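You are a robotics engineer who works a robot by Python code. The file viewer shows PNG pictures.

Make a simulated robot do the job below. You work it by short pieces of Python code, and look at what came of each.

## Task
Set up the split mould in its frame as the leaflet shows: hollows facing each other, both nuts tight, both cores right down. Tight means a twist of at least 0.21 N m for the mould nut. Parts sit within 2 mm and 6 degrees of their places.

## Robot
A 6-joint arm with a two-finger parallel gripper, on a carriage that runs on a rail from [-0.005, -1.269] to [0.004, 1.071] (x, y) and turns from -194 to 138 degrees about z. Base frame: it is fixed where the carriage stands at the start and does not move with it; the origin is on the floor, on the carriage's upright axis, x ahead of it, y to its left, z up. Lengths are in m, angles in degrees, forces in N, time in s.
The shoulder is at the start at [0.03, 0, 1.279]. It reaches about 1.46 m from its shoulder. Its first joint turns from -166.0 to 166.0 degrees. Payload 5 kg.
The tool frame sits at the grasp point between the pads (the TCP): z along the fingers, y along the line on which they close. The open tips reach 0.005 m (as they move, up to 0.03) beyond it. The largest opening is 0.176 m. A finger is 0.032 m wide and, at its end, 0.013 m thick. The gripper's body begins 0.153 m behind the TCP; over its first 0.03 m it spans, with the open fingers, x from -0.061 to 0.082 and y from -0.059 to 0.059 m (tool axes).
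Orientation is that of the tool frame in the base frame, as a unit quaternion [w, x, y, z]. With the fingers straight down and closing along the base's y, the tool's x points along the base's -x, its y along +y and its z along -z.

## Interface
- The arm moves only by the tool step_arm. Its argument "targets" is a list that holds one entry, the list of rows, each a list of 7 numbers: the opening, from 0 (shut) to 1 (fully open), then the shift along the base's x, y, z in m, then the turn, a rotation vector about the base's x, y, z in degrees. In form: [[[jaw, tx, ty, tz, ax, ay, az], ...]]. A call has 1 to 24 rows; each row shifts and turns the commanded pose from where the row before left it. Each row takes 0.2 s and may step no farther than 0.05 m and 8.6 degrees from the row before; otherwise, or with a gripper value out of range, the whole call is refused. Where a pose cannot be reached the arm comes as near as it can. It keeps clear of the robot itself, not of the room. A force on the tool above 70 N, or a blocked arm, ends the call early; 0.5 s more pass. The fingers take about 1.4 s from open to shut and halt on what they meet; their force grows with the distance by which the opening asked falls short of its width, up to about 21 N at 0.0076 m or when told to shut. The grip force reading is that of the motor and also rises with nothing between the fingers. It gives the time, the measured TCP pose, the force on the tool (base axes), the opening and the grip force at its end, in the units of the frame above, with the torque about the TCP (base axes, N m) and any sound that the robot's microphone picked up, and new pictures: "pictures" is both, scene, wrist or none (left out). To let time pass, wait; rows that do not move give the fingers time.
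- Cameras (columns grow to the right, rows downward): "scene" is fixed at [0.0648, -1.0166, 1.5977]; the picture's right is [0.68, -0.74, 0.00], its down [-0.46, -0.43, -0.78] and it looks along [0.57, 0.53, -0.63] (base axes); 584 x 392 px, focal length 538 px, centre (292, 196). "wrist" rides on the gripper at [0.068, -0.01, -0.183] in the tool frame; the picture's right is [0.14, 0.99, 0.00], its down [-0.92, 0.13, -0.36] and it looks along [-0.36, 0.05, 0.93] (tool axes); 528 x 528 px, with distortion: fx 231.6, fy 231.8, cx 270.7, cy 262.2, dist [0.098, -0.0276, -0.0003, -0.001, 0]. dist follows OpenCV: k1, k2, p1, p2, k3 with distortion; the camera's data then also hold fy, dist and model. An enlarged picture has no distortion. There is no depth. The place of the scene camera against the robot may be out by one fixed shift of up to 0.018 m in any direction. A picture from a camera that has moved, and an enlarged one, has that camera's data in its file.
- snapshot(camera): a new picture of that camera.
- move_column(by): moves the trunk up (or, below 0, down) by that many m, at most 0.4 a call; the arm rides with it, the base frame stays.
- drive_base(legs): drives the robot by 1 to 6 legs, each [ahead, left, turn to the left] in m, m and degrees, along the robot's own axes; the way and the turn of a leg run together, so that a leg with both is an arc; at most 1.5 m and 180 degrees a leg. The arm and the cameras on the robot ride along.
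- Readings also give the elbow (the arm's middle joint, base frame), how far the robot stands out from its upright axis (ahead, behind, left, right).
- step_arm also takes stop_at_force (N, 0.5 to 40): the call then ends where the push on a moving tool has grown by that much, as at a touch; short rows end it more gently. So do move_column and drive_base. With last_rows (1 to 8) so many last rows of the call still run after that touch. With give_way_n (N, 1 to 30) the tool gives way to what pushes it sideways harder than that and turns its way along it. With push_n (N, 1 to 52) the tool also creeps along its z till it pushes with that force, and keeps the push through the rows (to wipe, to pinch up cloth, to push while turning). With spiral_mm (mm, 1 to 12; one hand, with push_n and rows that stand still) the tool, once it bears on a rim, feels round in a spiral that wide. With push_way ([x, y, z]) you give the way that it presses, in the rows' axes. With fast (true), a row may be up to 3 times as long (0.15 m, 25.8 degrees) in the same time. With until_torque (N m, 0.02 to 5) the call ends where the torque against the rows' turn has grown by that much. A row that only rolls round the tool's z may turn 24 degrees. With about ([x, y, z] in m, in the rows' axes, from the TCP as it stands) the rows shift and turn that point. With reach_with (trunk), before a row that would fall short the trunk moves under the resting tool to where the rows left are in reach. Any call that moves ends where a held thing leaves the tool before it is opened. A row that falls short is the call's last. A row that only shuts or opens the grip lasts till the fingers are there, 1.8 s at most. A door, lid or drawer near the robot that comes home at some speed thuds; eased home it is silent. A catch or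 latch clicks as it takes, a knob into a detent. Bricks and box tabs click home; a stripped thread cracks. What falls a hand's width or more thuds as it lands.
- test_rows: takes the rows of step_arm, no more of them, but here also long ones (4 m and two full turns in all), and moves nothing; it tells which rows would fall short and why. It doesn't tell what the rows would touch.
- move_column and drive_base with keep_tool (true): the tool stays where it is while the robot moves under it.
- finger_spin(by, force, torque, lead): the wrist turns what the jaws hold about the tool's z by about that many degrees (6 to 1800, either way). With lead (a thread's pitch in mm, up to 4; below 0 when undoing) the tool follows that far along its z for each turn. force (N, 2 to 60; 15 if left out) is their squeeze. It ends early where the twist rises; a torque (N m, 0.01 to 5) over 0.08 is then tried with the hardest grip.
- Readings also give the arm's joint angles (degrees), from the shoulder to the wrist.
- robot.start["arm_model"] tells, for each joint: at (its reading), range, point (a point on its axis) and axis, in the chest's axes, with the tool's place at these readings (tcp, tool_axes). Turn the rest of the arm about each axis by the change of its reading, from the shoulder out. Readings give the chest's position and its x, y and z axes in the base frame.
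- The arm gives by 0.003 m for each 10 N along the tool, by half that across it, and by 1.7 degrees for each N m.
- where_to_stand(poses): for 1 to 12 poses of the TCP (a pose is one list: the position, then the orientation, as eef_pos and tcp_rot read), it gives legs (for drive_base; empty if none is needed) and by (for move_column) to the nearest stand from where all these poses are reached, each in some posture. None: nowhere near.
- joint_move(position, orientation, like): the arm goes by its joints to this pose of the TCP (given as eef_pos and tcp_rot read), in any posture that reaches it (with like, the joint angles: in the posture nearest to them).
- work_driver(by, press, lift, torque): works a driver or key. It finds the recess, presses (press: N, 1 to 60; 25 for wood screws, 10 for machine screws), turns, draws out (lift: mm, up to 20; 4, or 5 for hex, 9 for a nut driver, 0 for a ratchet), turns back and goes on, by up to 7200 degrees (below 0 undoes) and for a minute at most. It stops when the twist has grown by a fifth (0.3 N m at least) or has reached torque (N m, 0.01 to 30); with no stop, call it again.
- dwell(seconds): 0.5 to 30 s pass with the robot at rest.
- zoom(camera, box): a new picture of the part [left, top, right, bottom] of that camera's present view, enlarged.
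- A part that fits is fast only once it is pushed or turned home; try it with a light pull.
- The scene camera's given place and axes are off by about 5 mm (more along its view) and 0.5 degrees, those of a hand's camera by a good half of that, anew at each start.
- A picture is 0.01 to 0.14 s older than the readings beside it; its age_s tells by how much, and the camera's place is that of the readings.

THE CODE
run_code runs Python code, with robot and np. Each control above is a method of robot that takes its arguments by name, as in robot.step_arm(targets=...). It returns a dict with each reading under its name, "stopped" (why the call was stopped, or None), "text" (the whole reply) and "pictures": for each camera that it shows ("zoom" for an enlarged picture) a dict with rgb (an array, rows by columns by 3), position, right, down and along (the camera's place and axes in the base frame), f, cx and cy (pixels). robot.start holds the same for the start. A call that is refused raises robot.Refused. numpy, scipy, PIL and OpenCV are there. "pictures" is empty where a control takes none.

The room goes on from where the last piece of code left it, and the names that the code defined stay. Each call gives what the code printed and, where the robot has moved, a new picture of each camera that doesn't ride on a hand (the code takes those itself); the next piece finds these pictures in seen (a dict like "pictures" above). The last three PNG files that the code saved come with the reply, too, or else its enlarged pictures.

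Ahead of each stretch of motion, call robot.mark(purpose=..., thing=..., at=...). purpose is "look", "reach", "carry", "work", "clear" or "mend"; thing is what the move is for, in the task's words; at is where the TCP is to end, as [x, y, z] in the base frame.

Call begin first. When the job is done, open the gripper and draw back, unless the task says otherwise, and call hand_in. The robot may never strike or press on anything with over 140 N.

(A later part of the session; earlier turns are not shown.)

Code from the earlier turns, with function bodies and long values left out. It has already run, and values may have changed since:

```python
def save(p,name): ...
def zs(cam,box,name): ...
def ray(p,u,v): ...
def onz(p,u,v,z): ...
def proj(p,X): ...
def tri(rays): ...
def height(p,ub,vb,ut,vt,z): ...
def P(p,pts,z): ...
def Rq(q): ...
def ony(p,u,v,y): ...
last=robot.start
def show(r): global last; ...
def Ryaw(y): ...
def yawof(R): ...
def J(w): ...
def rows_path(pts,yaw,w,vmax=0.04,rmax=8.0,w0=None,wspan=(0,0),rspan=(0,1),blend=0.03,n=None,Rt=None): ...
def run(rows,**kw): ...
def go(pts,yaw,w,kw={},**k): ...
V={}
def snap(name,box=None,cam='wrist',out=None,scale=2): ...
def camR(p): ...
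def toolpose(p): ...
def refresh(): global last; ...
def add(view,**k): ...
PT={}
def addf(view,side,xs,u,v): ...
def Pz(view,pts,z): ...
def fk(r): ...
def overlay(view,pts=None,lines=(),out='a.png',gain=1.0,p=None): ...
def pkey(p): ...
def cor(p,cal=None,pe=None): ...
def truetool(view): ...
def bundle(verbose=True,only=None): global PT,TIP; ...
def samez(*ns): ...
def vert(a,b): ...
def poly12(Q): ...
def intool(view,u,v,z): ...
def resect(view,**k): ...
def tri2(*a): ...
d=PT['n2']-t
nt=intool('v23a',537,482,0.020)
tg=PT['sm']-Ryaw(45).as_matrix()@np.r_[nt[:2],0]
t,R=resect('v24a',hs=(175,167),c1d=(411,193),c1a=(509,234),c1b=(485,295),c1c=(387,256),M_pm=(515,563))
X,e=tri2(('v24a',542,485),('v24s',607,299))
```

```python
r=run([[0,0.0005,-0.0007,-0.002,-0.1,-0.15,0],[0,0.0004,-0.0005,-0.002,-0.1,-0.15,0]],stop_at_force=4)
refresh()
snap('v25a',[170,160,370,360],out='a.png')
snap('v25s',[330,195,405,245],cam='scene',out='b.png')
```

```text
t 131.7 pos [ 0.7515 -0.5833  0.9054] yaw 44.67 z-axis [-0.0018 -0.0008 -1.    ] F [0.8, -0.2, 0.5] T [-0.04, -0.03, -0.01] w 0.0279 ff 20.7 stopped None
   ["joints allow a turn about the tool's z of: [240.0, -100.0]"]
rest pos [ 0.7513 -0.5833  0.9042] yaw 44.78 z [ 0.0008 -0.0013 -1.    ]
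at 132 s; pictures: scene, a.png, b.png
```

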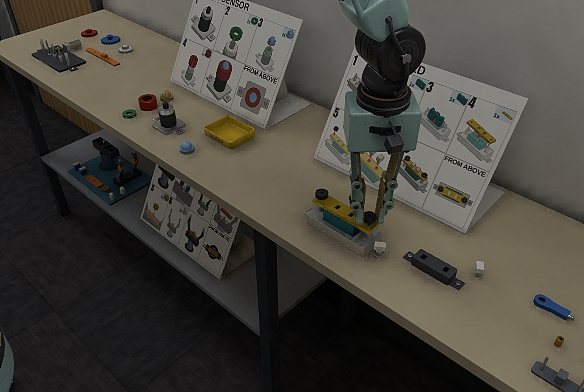

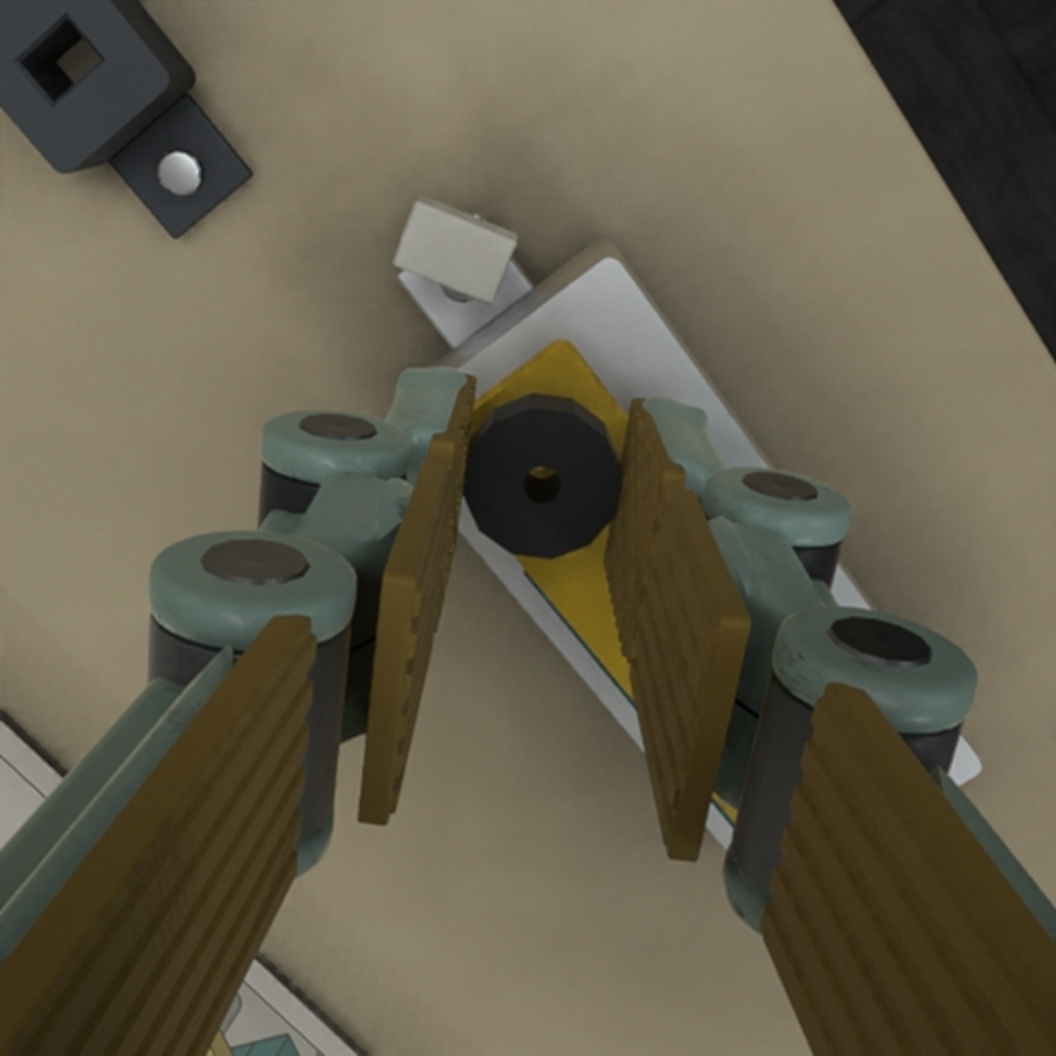

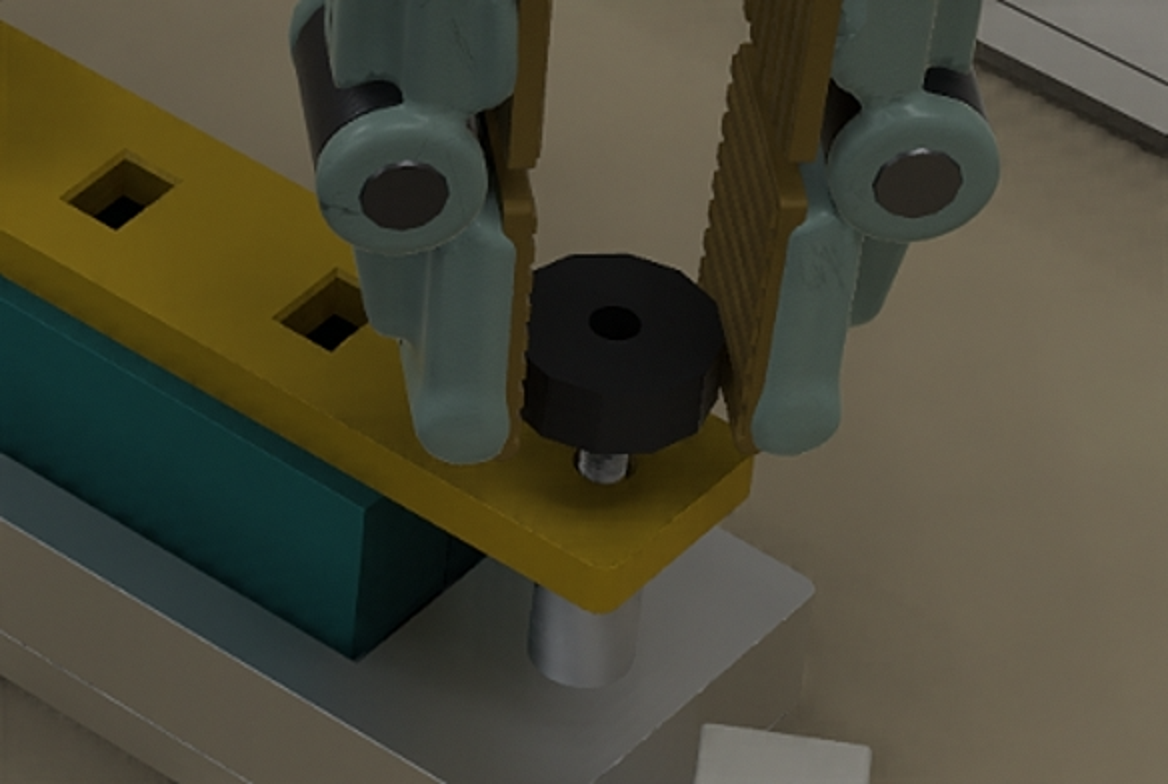

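```python
t,R=resect('v25a',hs=(180,173),c1d=(417,201),c1a=(517,242),c1b=(492,303),c1c=(393,264),M_pm=(523,574))
X,e=tri2(('v25a',542,485),('v25s',615,323)); d=PT['sm']-(X+R[:,2]*0.015); print(X,e,d)
assert np.abs(d[:2]).max()<0.0015
r=run([[0,float(d[0]),float(d[1]),-0.0006,0,0,0]]+[[0,0,0,-0.0012,0,0,0]]*6,stop_at_force=4)
refresh()
snap('v26a',[170,160,370,360],out='a.png')
snap('v26s',[330,195,405,245],cam='scene',out='b.png')
```

```text
resect [ 0.0011 -0.0005  0.0004 -0.0002 -0.0002  0.0004] max res 1.317421032167374
[ 0.7521 -0.5844  0.8855] [np.float64(5.30493974913077e-06), np.float64(5.304939749105078e-06)] [ 0.0009 -0.0001 -0.0027]
t 133.4 pos [ 0.753  -0.5842  0.8997] yaw 44.67 z-axis [-0.0018 -0.0008 -1.    ] F [-0.5, -0.5, 0.1] T [-0.01, 0.03, 0.0] w 0.0279 ff 20.7 stopped stopped in row 6: the force on the tool changed by as much as was asked; the commanded pose now lies on the row's line, as far along as the tool got
   ["joints allow a turn about the tool's z of: [240.0, -100.0]", "stopped in row 6: the force on the tool changed by as much as was asked; the commanded pose now lies on the row's line, as far along as the tool got"]
rest pos [ 0.7539 -0.5842  0.8991] yaw 44.85 z [ 0.0008 -0.001  -1.    ]
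at 133 s; pictures: scene, a.png, b.png
```

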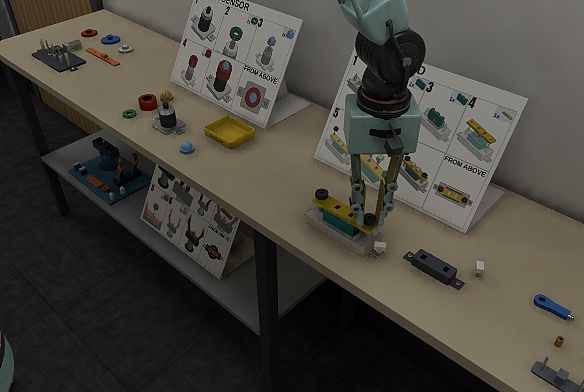

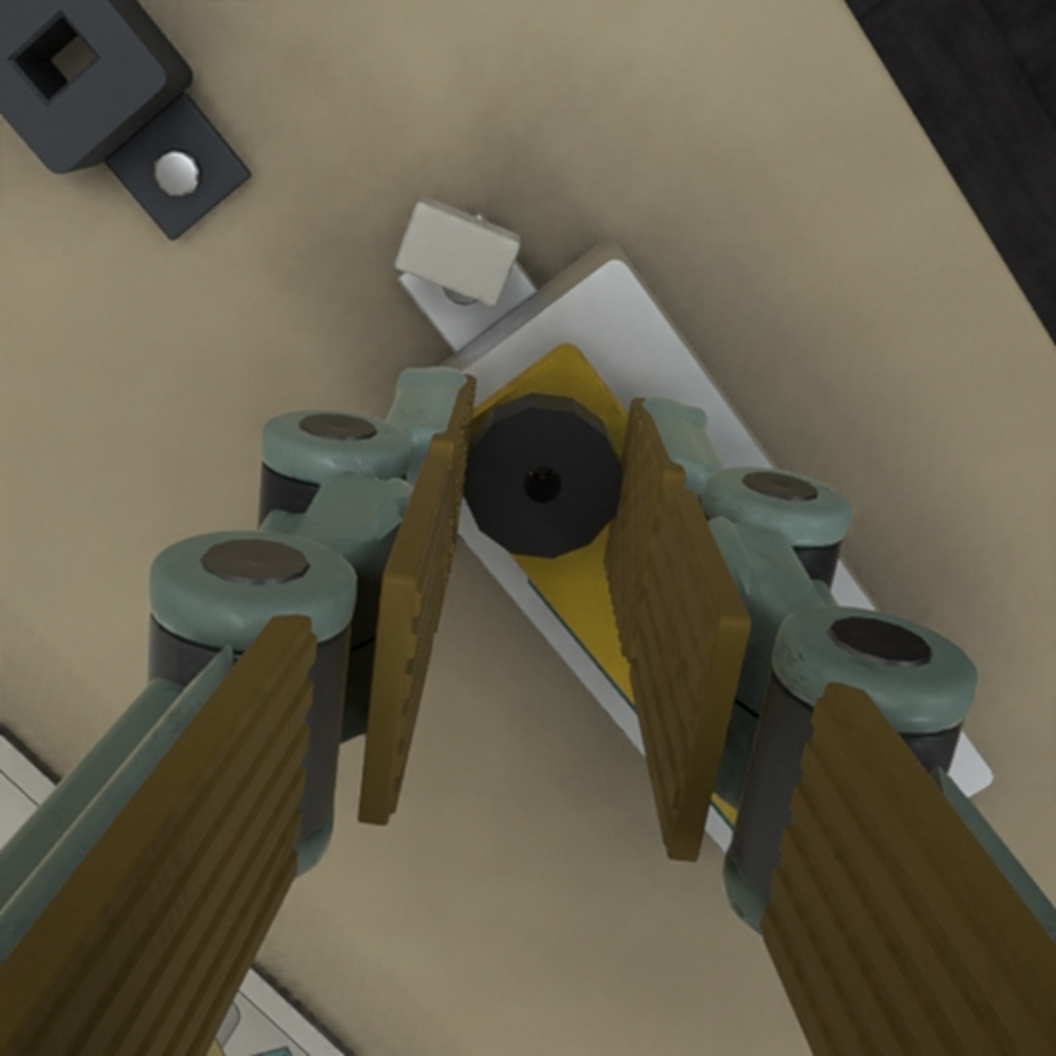

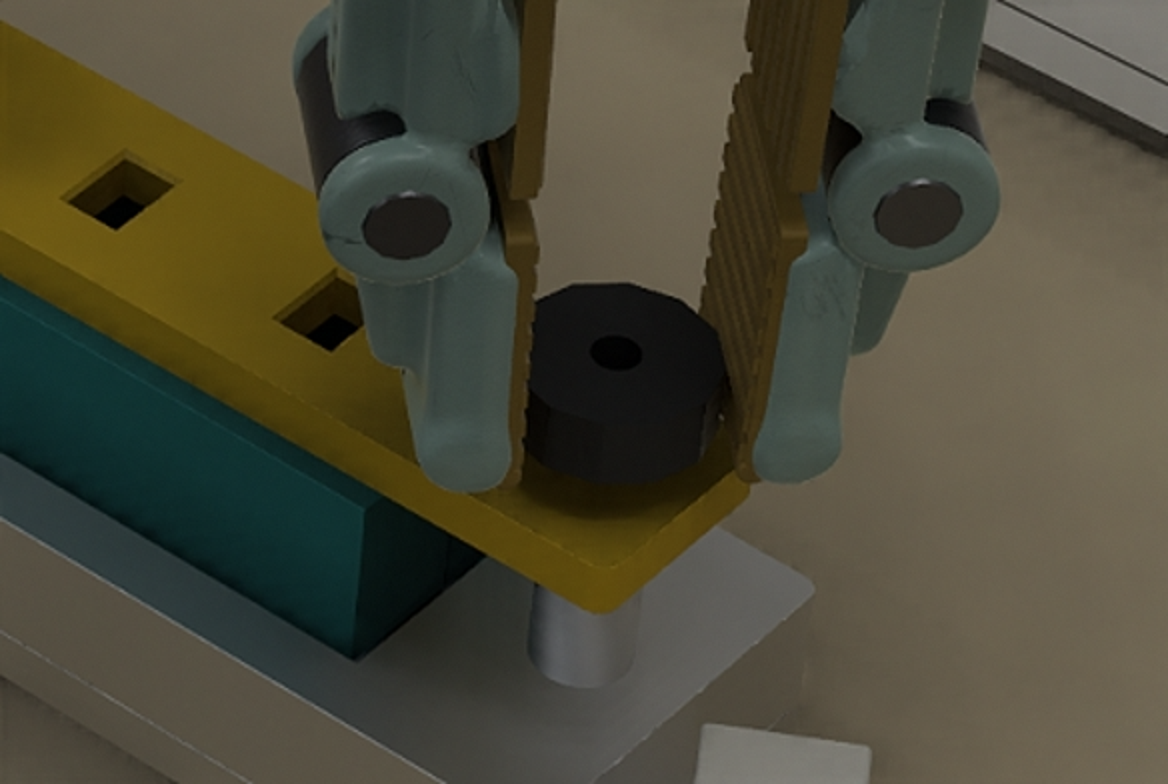

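```python
t,R=resect('v26a',hs=(177,174),c1d=(418,201),c1a=(520,244),c1b=(495,306),c1c=(394,266),M_pm=(527,582))
X,e=tri2(('v26a',542,484),('v26s',616,353)); print(X,e,t)
assert abs(X[2]-0.8802)<0.001 and np.linalg.norm((X-PT['sm'])[:2])<0.001
robot.mark(purpose='work',thing='second mould nut',at=[0.7531,-0.5845,0.896])
r=run([[0,0,0,0,0,0,-15]]+[[0,0,0,0,0,0,-20]]*3+[[0,0,0,0,0,0,-15]],push_n=3,until_torque=0.2)
if not r['stopped']:
    r=show(robot.finger_spin(by=1800,lead=1.0,torque=0.3,force=15))
refresh()
snap('v27a',[170,160,370,360],out='a.png')
snap('v27s',[330,195,405,245],cam='scene',out='b.png')
```

```text
resect [-0.0007  0.0002  0.0003 -0.0001  0.0001 -0.0001] max res 1.020373450216757
[ 0.7529 -0.5846  0.88  ] [np.float64(2.3439150164113187e-05), np.float64(2.3439150164244558e-05)] [ 0.7532 -0.584   0.8994]
t 135.3 pos [ 0.7532 -0.5847  0.8993] yaw -45.28 z-axis [-0.0082  0.0012 -1.    ] F [-4.3, -1.0, 1.2] T [0.01, 0.03, -0.03] w 0.0279 ff 20.6 stopped None
   ["joints allow a turn about the tool's z of: [150.0, -190.0]"]
t 192.3 pos [ 0.7522 -0.5844  0.8929] yaw -175.65 z-axis [-0.0143  0.0075 -0.9999] F [0.4, -0.6, 0.2] T [0.04, 0.0, 0.0] w 0.0427 ff 0.1 stopped None
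   ['mean force: [-0.01, 0.6, -0.1]', 'fingers rolled: 1390.0', 'strokes: 9']
rest pos [ 0.7525 -0.5858  0.8941] yaw -175.52 z [-0.0159  0.0077 -0.9998]
at 192 s; pictures: scene, a.png, b.png
```

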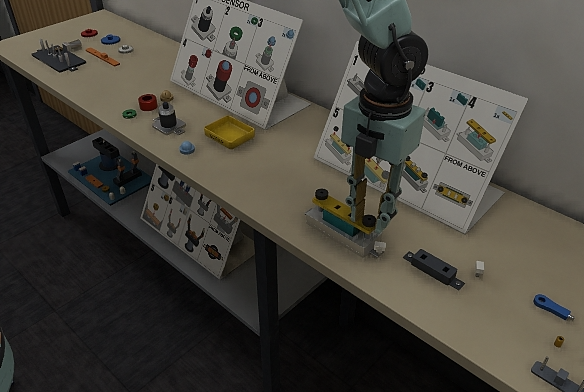

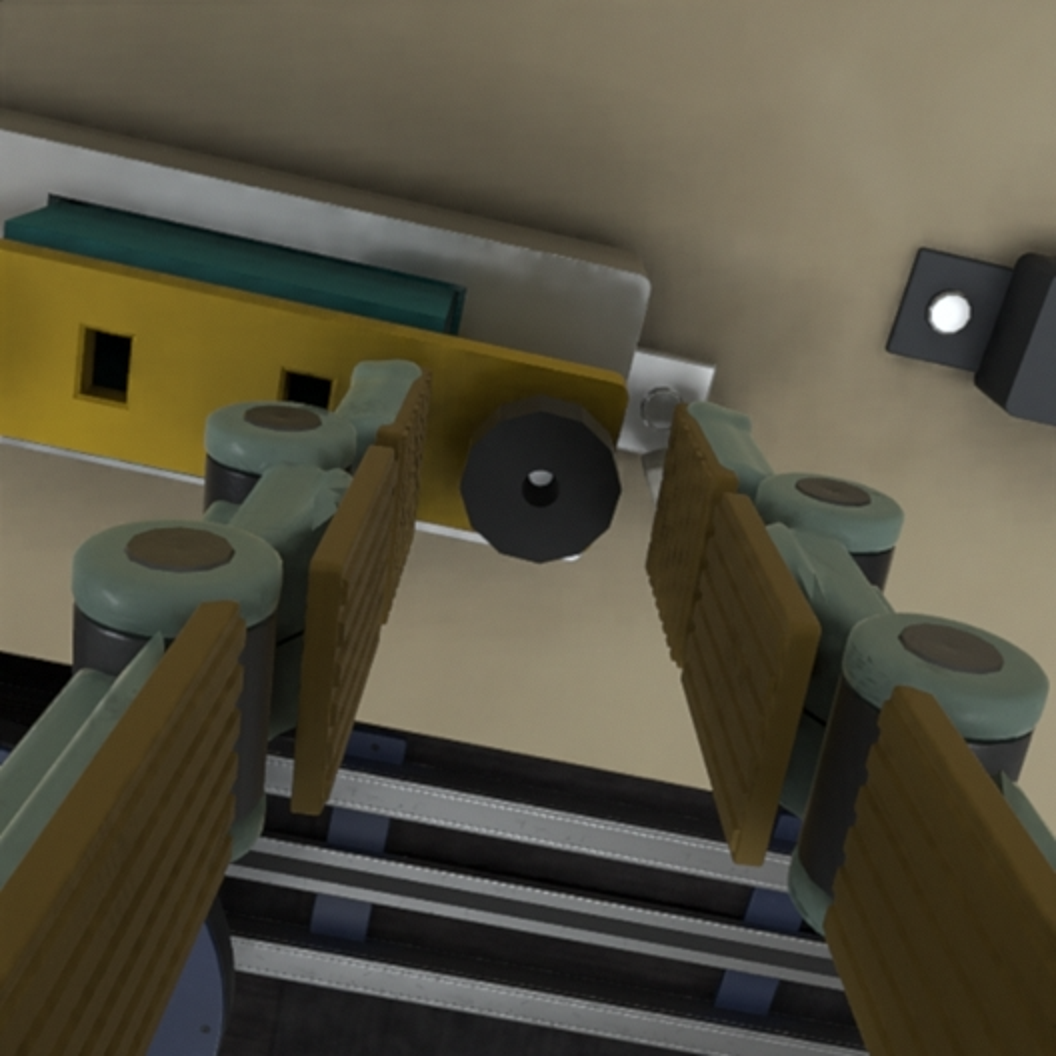

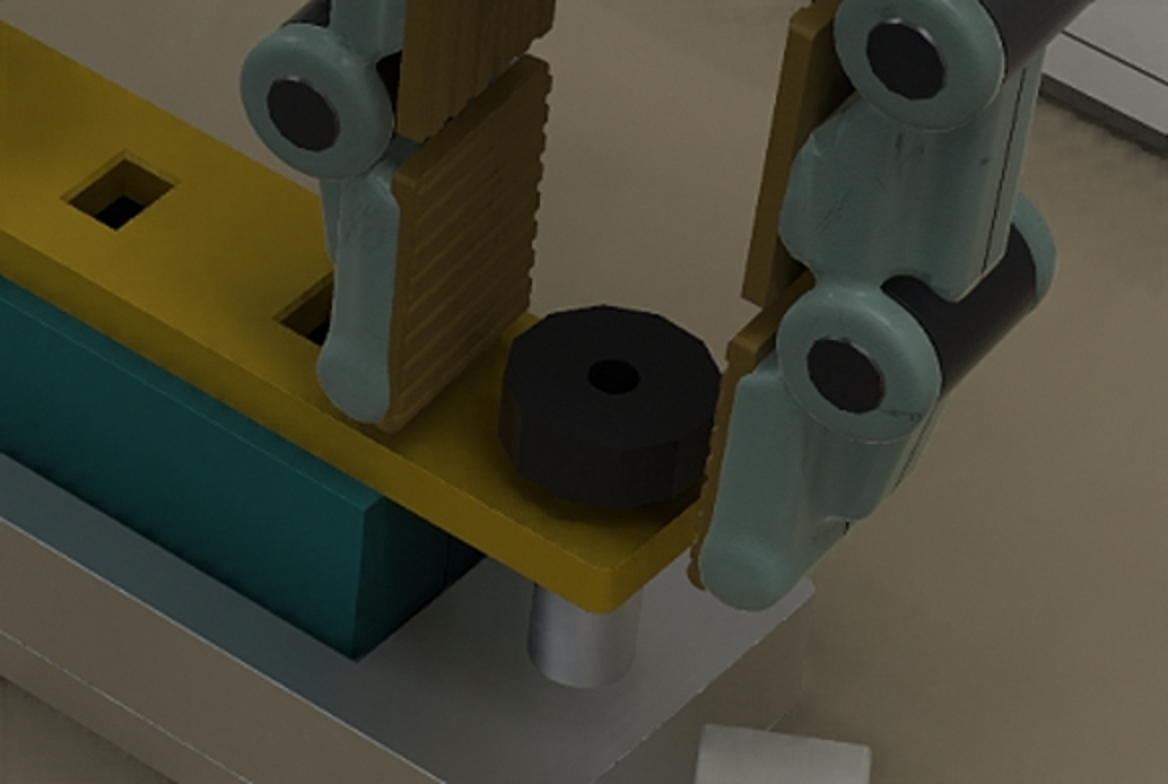

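```python
r=show(robot.finger_spin(by=180,lead=1.0,torque=0.3,force=15))
refresh()
snap('v28a',[170,160,370,360],out='a.png')
snap('v28s',[330,195,405,245],cam='scene',out='b.png')
```

```text
t 209.4 pos [ 0.7536 -0.5835  0.895 ] yaw -176.10 z-axis [-0.0104  0.0117 -0.9999] F [0.2, 0.6, -0.3] T [-0.02, 0.01, 0.02] w 0.0421 ff 0.2 stopped None
   ['mean force: [-0.11, -0.25, -0.05]', 'fingers rolled: 180.0', 'strokes: 3']
rest pos [ 0.7537 -0.5845  0.8939] yaw -176.07 z [-0.01    0.0112 -0.9999]
at 209 s; pictures: scene, a.png, b.png
```

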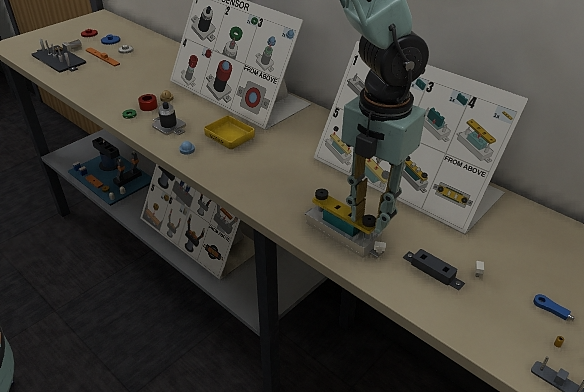

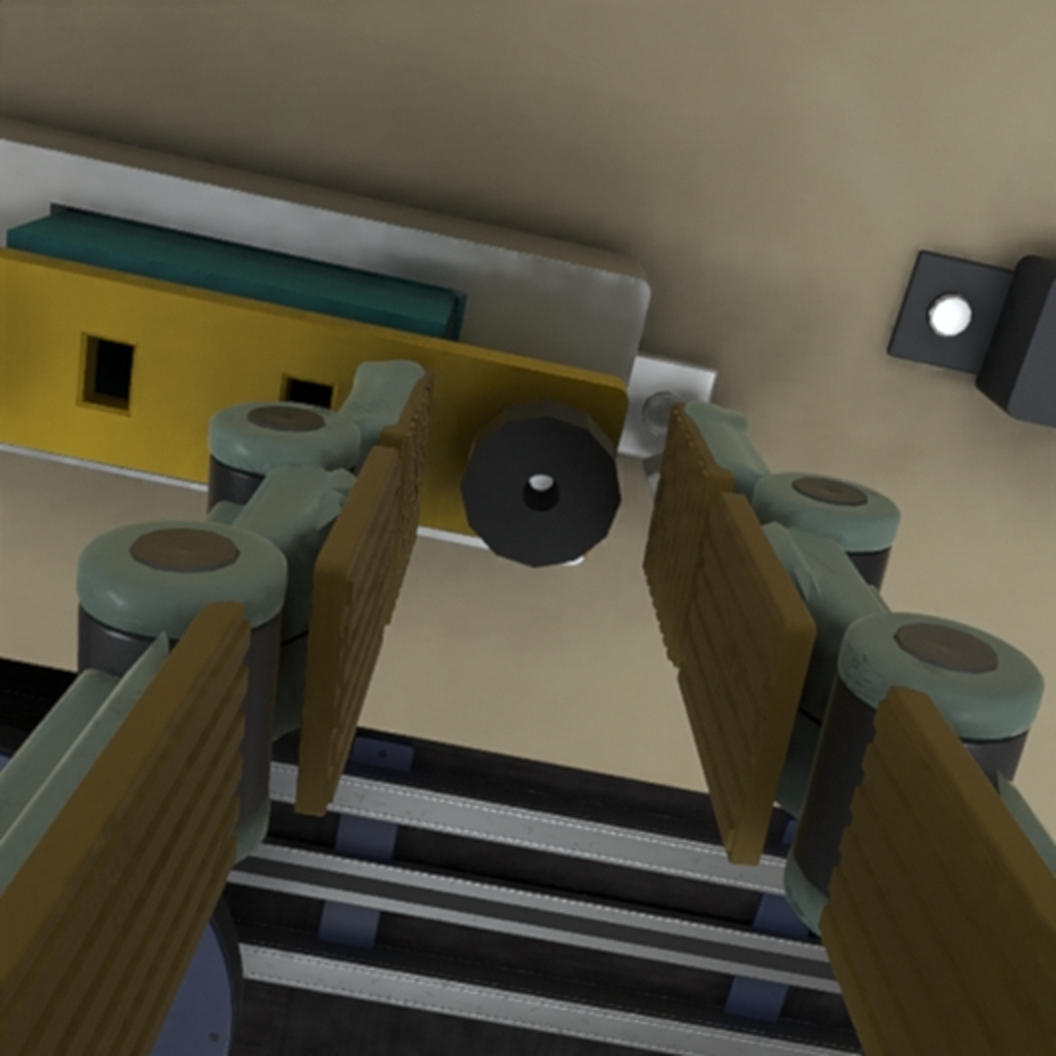

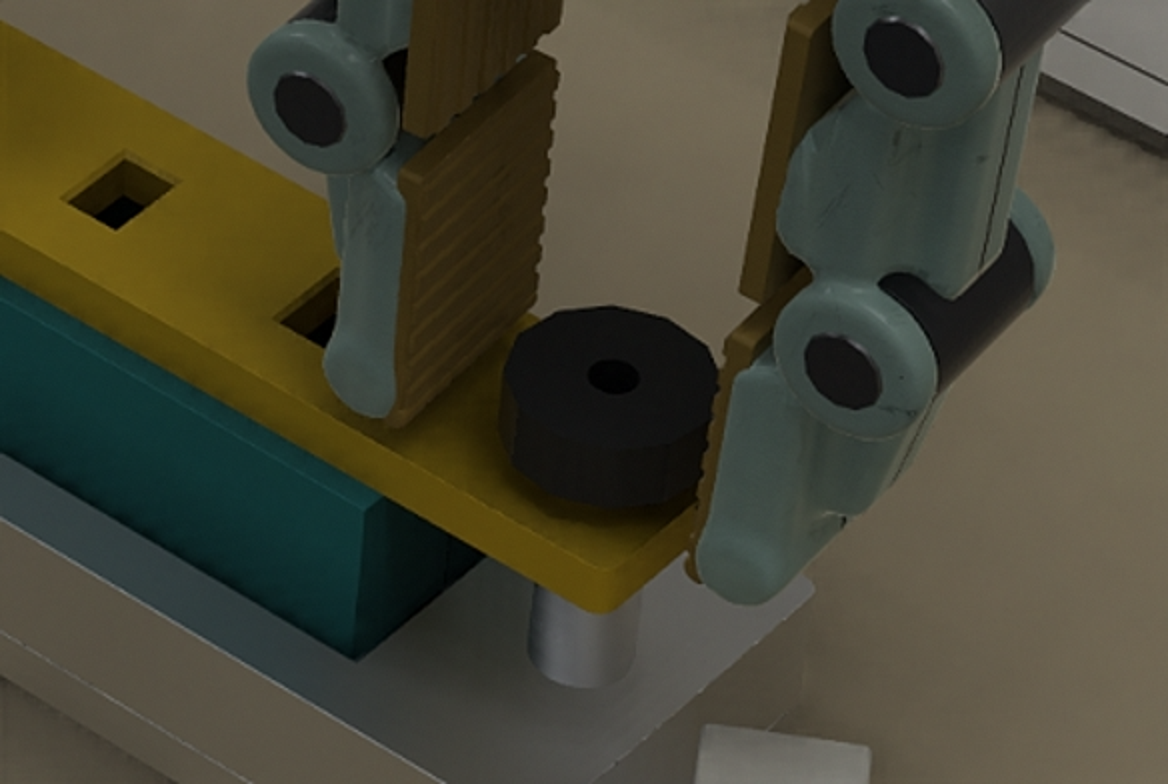

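```python
t,R=resect('v28a',hs=(950,316),p_pp=(51,203),M_pp=(8,230),G1pp=(81,330),G1mp=(76,407),G1mm=(134,416),G1pm=(139,340))
X,e=tri2(('v28a',541,493),('v28s',614,377)); print(X,e,t,R[:,2])
p=snap('v28b',[224,212,312,300]); overlay('v28b',gain=1.8)
p=snap('v28c',[350,190,410,240],cam='scene'); overlay('v28c',gain=1.6,out='b.png')
```

```text
resect [ 0.0001 -0.0002 -0.0001  0.0003 -0.0003  0.0005] max res 2.5000612813711127
[ 0.7531 -0.5844  0.8758] [np.float64(0.0001108742625500581), np.float64(0.00011087426255032874)] [ 0.7538 -0.5847  0.8938] [-0.0098  0.0115 -0.9999]
at 209 s; pictures: a.png, b.png
```

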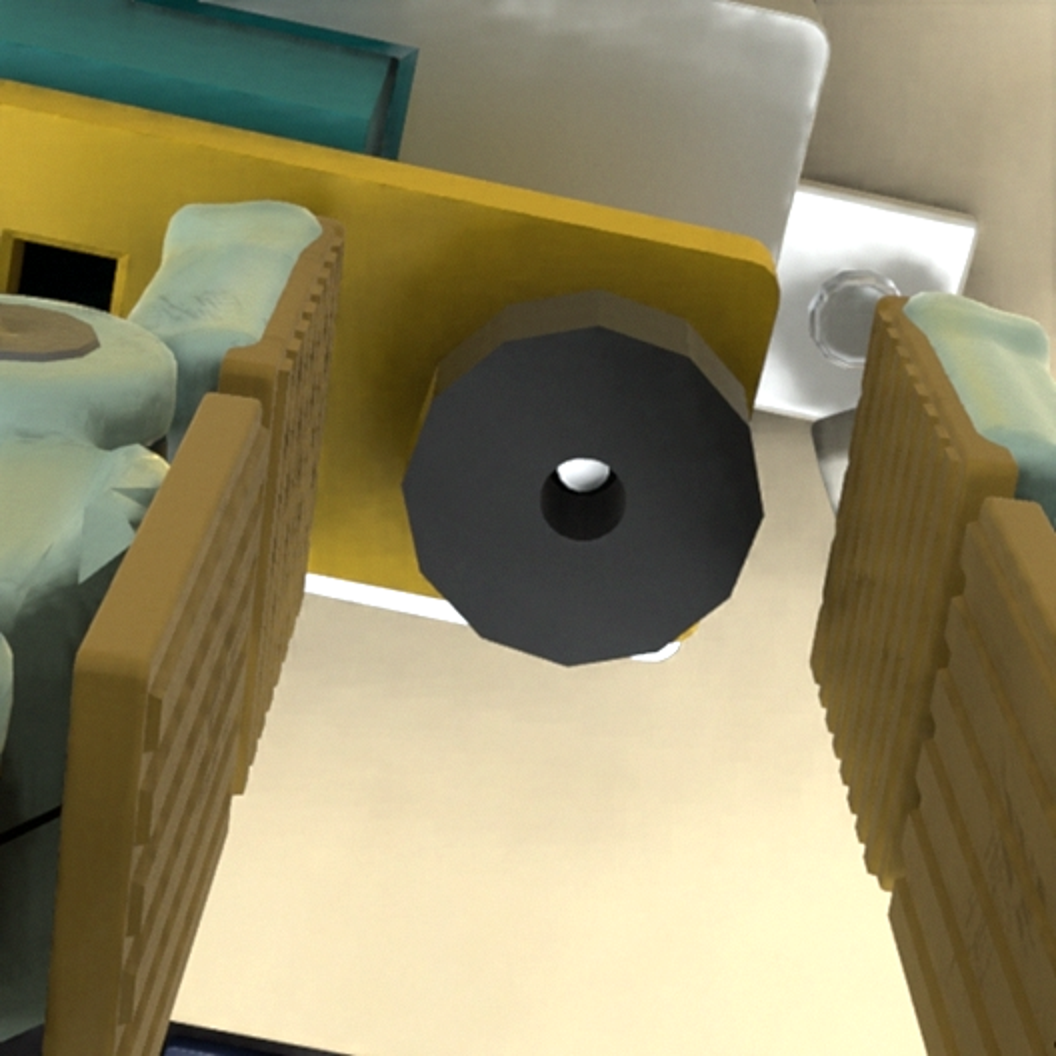

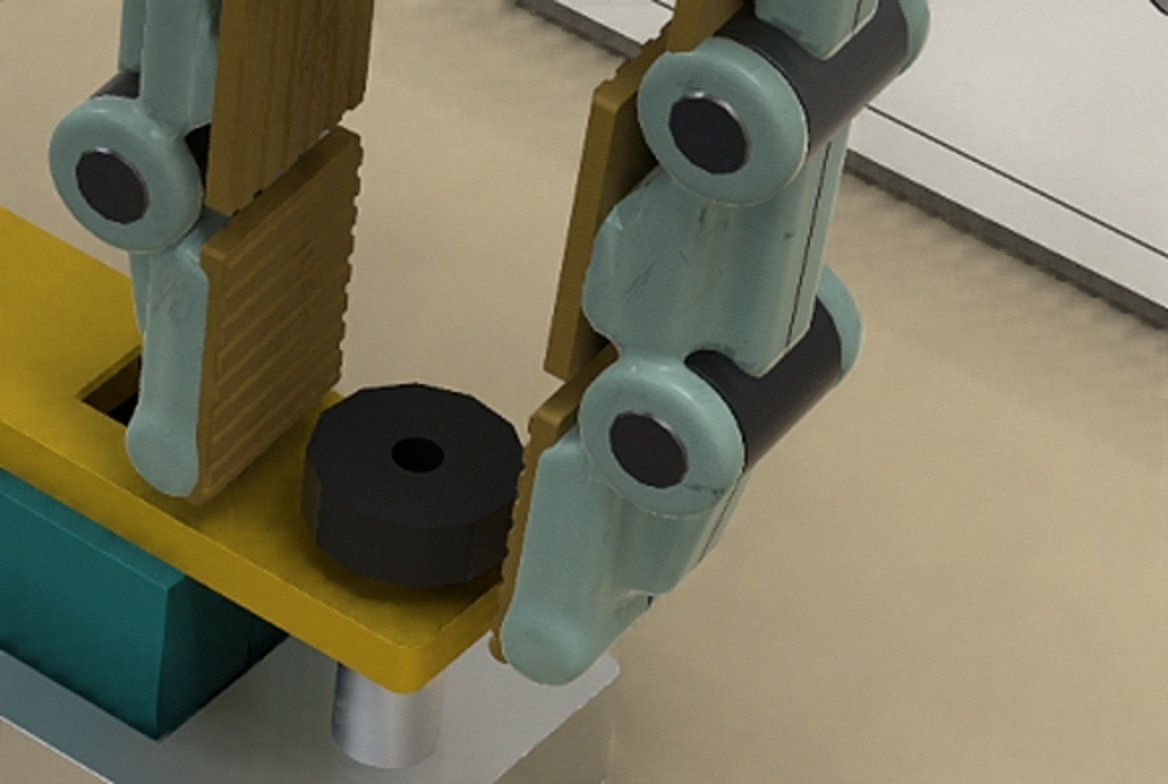

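```python
c,rad,a=poly12(Pz('v28b',[(598,325),(688,356),(749,425),(764,512),(730,595),(659,650),(569,666),(481,637),(420,572),(402,488),(432,403),(506,342)],0.8758)); print(c,rad,a)
yF=(a+15)%30-30
if yF>-15: yF-=30
y0=yawof(Rq(last['tcp_rot'])); dy=yF-y0; print(yF,dy)
wo=J(0.037)
n=int(np.ceil((dy-8)/22))
r=run([[wo,-0.0005,0.0002,0.001,-0.5,-0.45,8]]+[[wo,0,0,0,0,0,float((dy-8)/n)]]*n)
r=run([[0,0,0,0,0,0,0]])
refresh()
snap('v29b',[224,212,312,300]); overlay('v29b',gain=1.8)
```

```text
[ 0.753  -0.5844  0.8758] 0.013924987204098837 7.497133197603383
-37.50286680239662 138.56625979233635
t 211.6 pos [ 0.7521 -0.5848  0.8945] yaw -37.45 z-axis [ 0.0031 -0.0032 -1.    ] F [0.0, 0.3, 0.2] T [-0.02, -0.03, -0.04] w 0.0364 ff 0.0 stopped None
   ["joints allow a turn about the tool's z of: [160.0, -180.0]"]
t 212.2 pos [ 0.7523 -0.5845  0.8943] yaw -37.45 z-axis [ 0.0025 -0.0051 -1.    ] F [-0.4, -0.6, 1.9] T [-0.06, 0.0, -0.01] w 0.0278 ff 20.4 stopped None
   ['mean force: [-0.33, -0.2, 0.33]', "joints allow a turn about the tool's z of: [160.0, -180.0]"]
rest pos [ 0.7531 -0.5839  0.8958] yaw -37.40 z [ 0.0031 -0.0065 -1.    ]
at 212 s; pictures: scene, a.png
```

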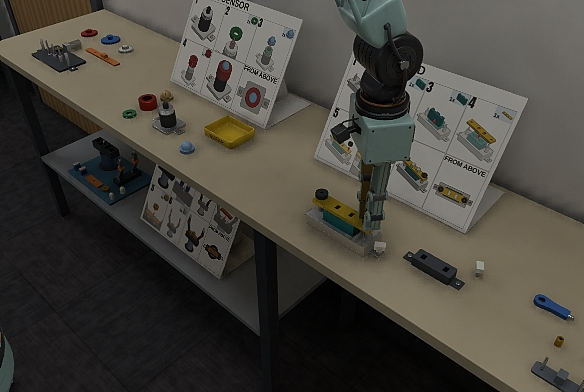

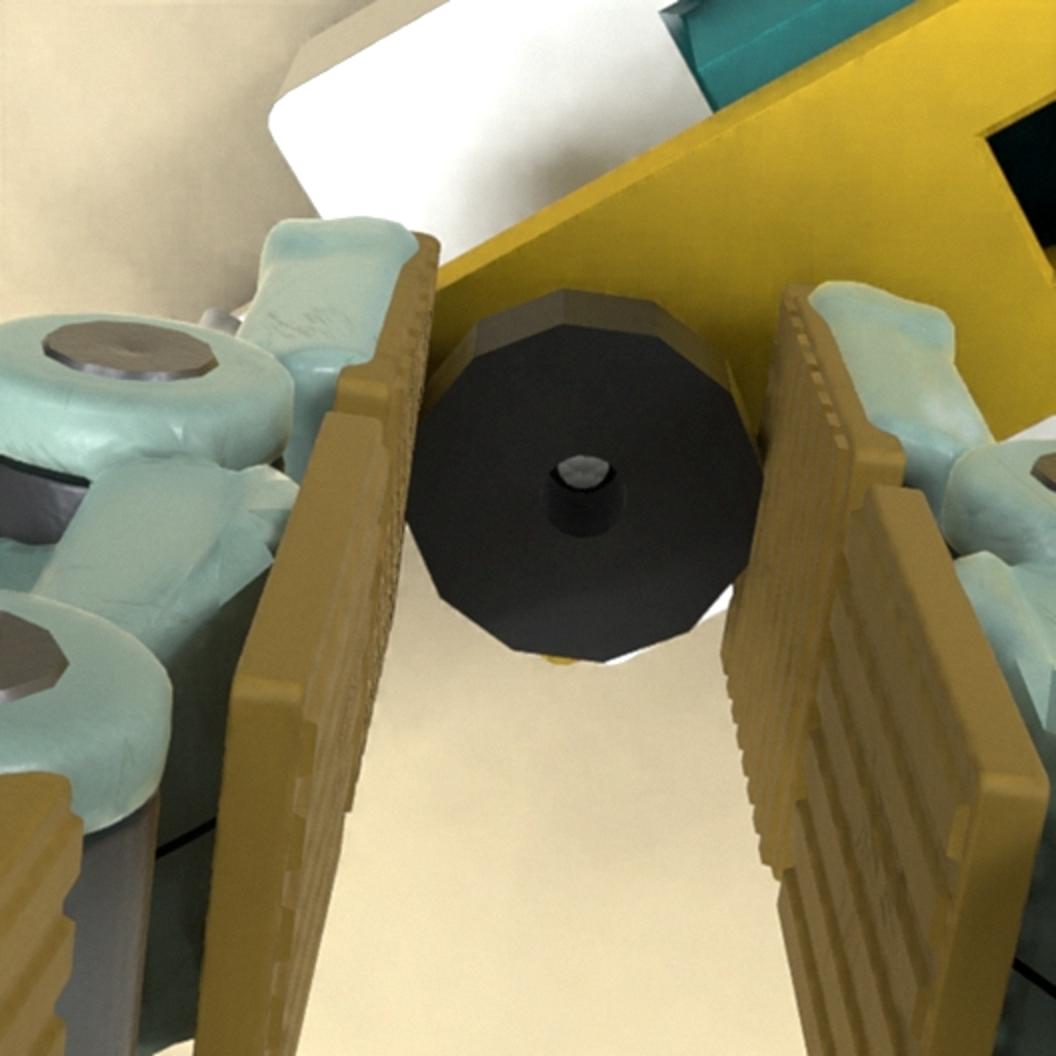

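```python
r=run([[0,0,0,0,0,0,-1.5]]*14,until_torque=0.3)
refresh()
snap('v30b',[224,212,312,300]); overlay('v30b',gain=1.8)
```

```text
t 213.1 pos [ 0.7524 -0.5845  0.8943] yaw -39.52 z-axis [ 0.0043 -0.0058 -1.    ] F [-0.1, 0.6, 0.8] T [0.02, -0.01, -0.07] w 0.0279 ff 20.8 stopped stopped in row 3: the torque grew by the amount asked; the commanded pose is now the measured one
   ["joints allow a turn about the tool's z of: [160.0, -180.0]", 'stopped in row 3: the torque grew by the amount asked; the commanded pose is now the measured one']
rest pos [ 0.7517 -0.5841  0.8954] yaw -39.31 z [ 0.0033 -0.0064 -1.    ]
at 213 s; pictures: scene, a.png
```

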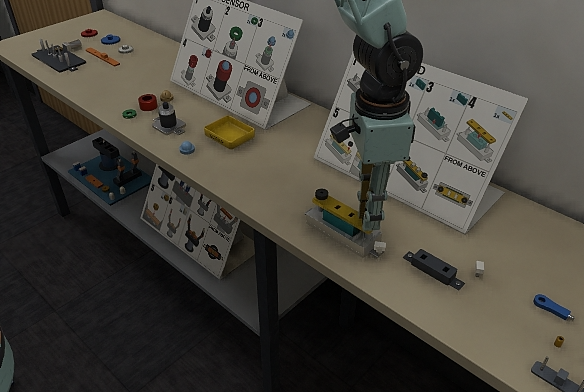

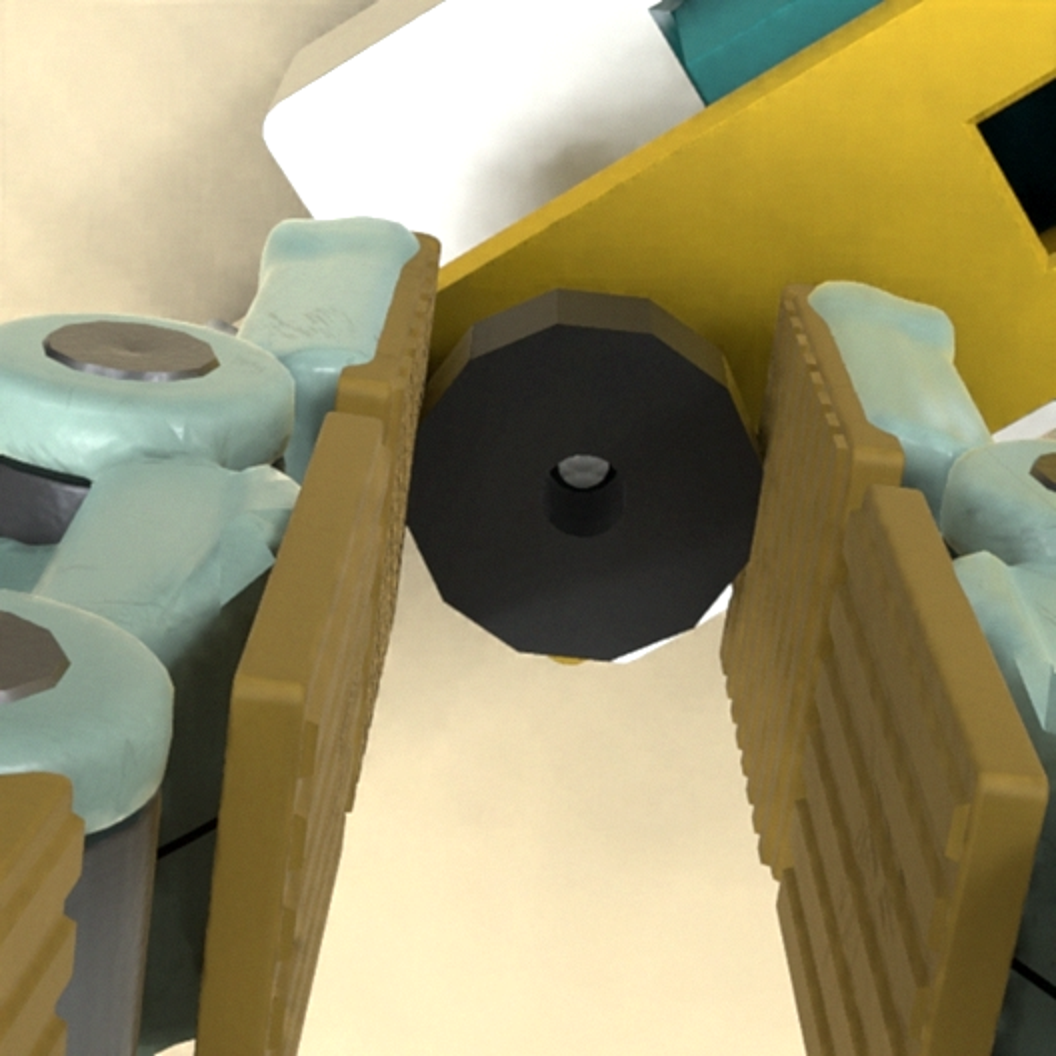

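```python
t,R=truetool('v21a')
for a_,b_ in [((180,490),(658,136)),((824,575),(57,143))]:
    X,e=tri2(('v21a',*a_),('v21s',*b_)); print('knuckle cap',R.T@(X-t),e)
p=cor(V['v21s'])
def onx(p,u,v,x):
    o,d=ray(p,u/2,v/2); o=R.T@(o-t); d=R.T@d; return o+d*(x-o[0])/d[0]
for nm,uv,x in [('kn outer',(737,125),0.018),('kn bottom',(660,192),0.018),('tip bulge',(603,358),0.014),('tip',(515,394),0.016),('rib',(640,262),0.007),('side',(606,260),0.014)]: print(nm,onx(p,*uv,x))
C1=Pz('v11b',[(503,258),(622,478),(333,638),(208,426)],0.8342); print(C1,C1.mean(0),np.linalg.norm(C1[0]-C1[1]),np.linalg.norm(C1[1]-C1[2]))
dd=(C1[2]-C1[1])+(C1[3]-C1[0]); print(np.degrees(np.arctan2(dd[1],dd[0])))
p=cor(V['v15c'])
print('head bottom',tri([ray(p,349/2,542/2),(PT['c2c'],np.array([0,0,1.]))]))
p=cor(V['S_f']); print('c1 head bottom',tri([ray(p,947/2,639/2),(PT['c1d'],np.array([0,0,1.]))]))
```

```text
knuckle cap [ 0.0172 -0.0394 -0.0157] [np.float64(0.00015257459446242058), np.float64(0.00015257459446258058)]
knuckle cap [ 0.017   0.0394 -0.0155] [np.float64(0.00011338833104798284), np.float64(0.00011338833104810393)]
kn outer [ 0.018  -0.0494 -0.0181]
kn bottom [ 0.018 -0.04  -0.007]
tip bulge [ 0.014  -0.0345  0.0249]
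tip [ 0.016  -0.0227  0.0293]
rib [ 0.007  -0.0394  0.014 ]
side [ 0.014  -0.034   0.0078]
[[ 0.7353 -0.6147  0.8342]
 [ 0.7472 -0.6078  0.8342]
 [ 0.7581 -0.6263  0.8342]
 [ 0.7463 -0.6332  0.8342]] [ 0.7467 -0.6205  0.8342] 0.013707755473656198 0.021449011859314086
-59.35124223837798
head bottom (array([ 0.8395, -0.7824,  0.8193]), [np.float64(0.0001349355511757316), np.float64(0.00013493555117569537)])
c1 head bottom (array([ 0.7463, -0.633 ,  0.824 ]), [np.float64(0.00011593102584879103), np.float64(0.00011593102584890434)])
at 213 s; pictures: none, as the robot has not moved
```

```python
robot.mark(purpose='clear',thing='second mould nut',at=[0.753,-0.585,0.92])
run([[J(0.038),0,0,0,0,0,0]])
cc=C1.mean(0); yC=-59.3; ux=Ryaw(yC).as_matrix()[:,0]
g=cc-0.0125*ux
robot.mark(purpose='reach',thing='first core',at=[g[0],g[1],0.855])
r=go([[0.752,-0.5845,0.924],[g[0],g[1],0.924],[g[0],g[1],0.876]],yC,0.025,w0=0.038,wspan=(0.3,1),rspan=(0.1,0.6),vmax=0.016,blend=0.014)
refresh()
snap('v31a',[200,170,350,320],out='a.png')
snap('v31s',[345,205,420,265],cam='scene',out='b.png')
```

```text
t 214.1 pos [ 0.7524 -0.5845  0.8943] yaw -39.26 z-axis [ 0.0036 -0.0077 -1.    ] F [0.5, -1.1, -0.1] T [0.0, -0.02, -0.03] w 0.0374 ff 0.1 stopped None
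   ['mean force: [-0.03, -0.1, 0.03]', "joints allow a turn about the tool's z of: [160.0, -180.0]"]
t 216.5 pos [ 0.7532 -0.6322  0.8762] yaw -59.23 z-axis [ 0.0037  0.0025 -1.    ] F [-0.8, 1.2, 0.0] T [0.0, -0.01, 0.0] w 0.0249 ff 0.0 stopped None
   ["joints allow a turn about the tool's z of: [140.0, -200.0]"]
rest pos [ 0.7532 -0.6316  0.8757] yaw -59.16 z [ 0.0003  0.0027 -1.    ]
at 216 s; pictures: scene, a.png, b.png
```

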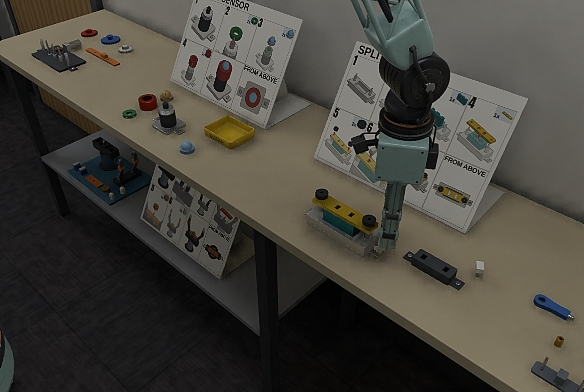

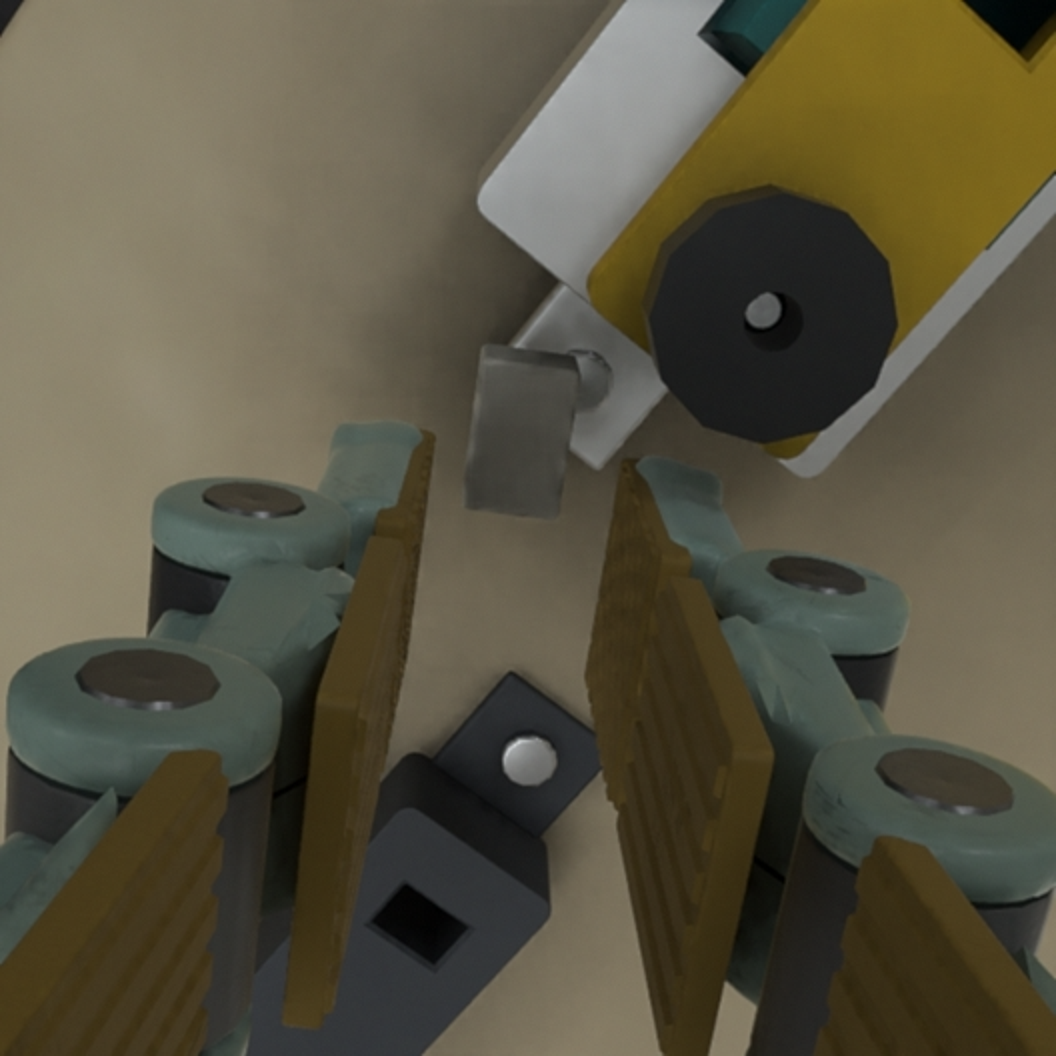

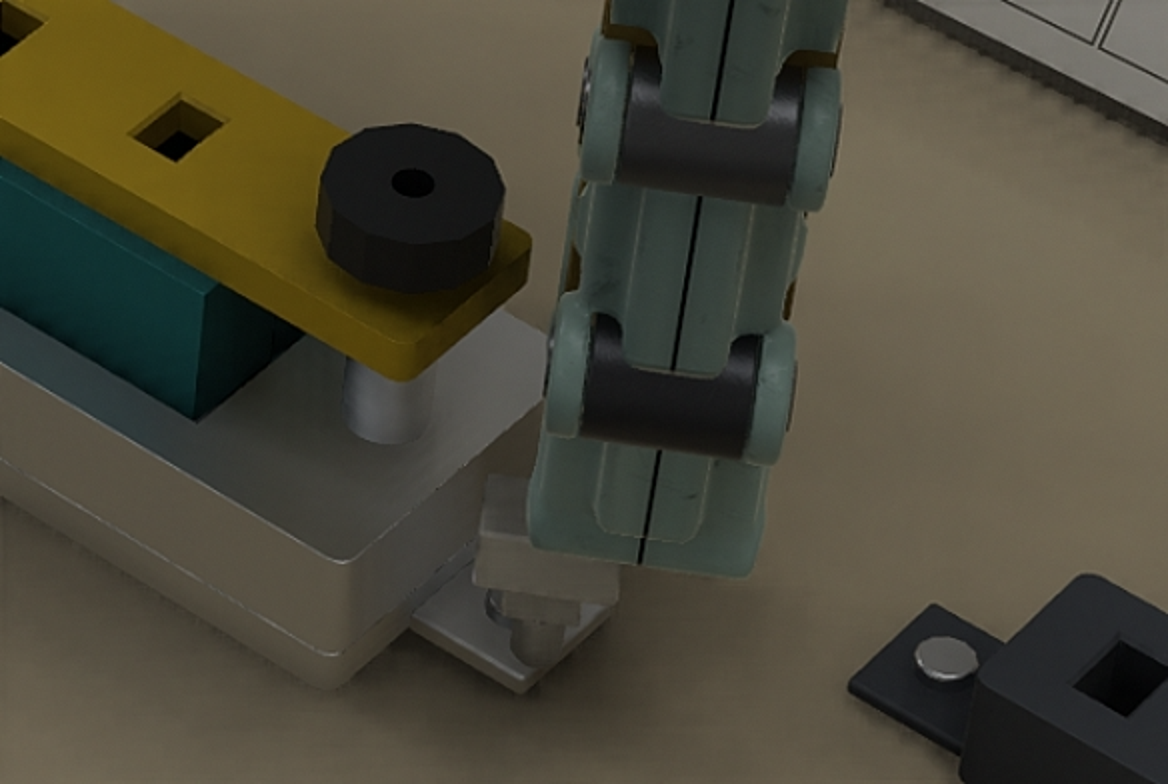

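```python
t,R=resect('v31a',hs=(529,761),sm=(763,311),p_mm=(698,35),M_pm=(989,250),G2pm=(1029,73))
print(t,R[:,2])
Q=Pz('v31a',[(480,360),(579,372),(559,519),(464,508)],0.8342); print((Q-t)@R,((Q-t)@R).mean(0))
print('bar corner',(Pz('v31a',[(785,459)],0.8607)-t)@R,'nut',(Pz('v31a',[(762,443)],0.8758)-t)@R)
```

```text
resect [ 0.0004  0.0004 -0.0001  0.0001  0.0001 -0.0004] max res 1.424877058079043
[ 0.7535 -0.6312  0.8756] [ 0.0003  0.0028 -1.    ]
[[ 0.0233 -0.0077  0.0415]
 [ 0.0235  0.0061  0.0415]
 [ 0.0022  0.0065  0.0414]
 [ 0.002  -0.0071  0.0414]] [ 0.0128 -0.0006  0.0414]
bar corner [[0.0216 0.0311 0.015 ]] nut [[ 0.0267  0.0249 -0.0001]]
at 216 s; pictures: none, as the robot has not moved
```

```python
d=R@np.array([0.0012,-0.0006,0]); d[2]=-0.0208
r=go([last['eef_pos']+d],-59.6,0.022,vmax=0.006,kw=dict(stop_at_force=4))
refresh()
snap('v32a',[200,170,350,320],out='a.png')
```

```text
t 218.2 pos [ 0.753  -0.6291  0.8552] yaw -59.85 z-axis [ 0.0003  0.0045 -1.    ] F [0.5, 0.8, 0.1] T [-0.02, 0.02, 0.05] w 0.0214 ff 0.0 stopped None
   ["joints allow a turn about the tool's z of: [140.0, -200.0]"]
rest pos [ 0.7533 -0.631   0.8547] yaw -59.70 z [-0.0008  0.0037 -1.    ]
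at 218 s; pictures: scene, a.png
```

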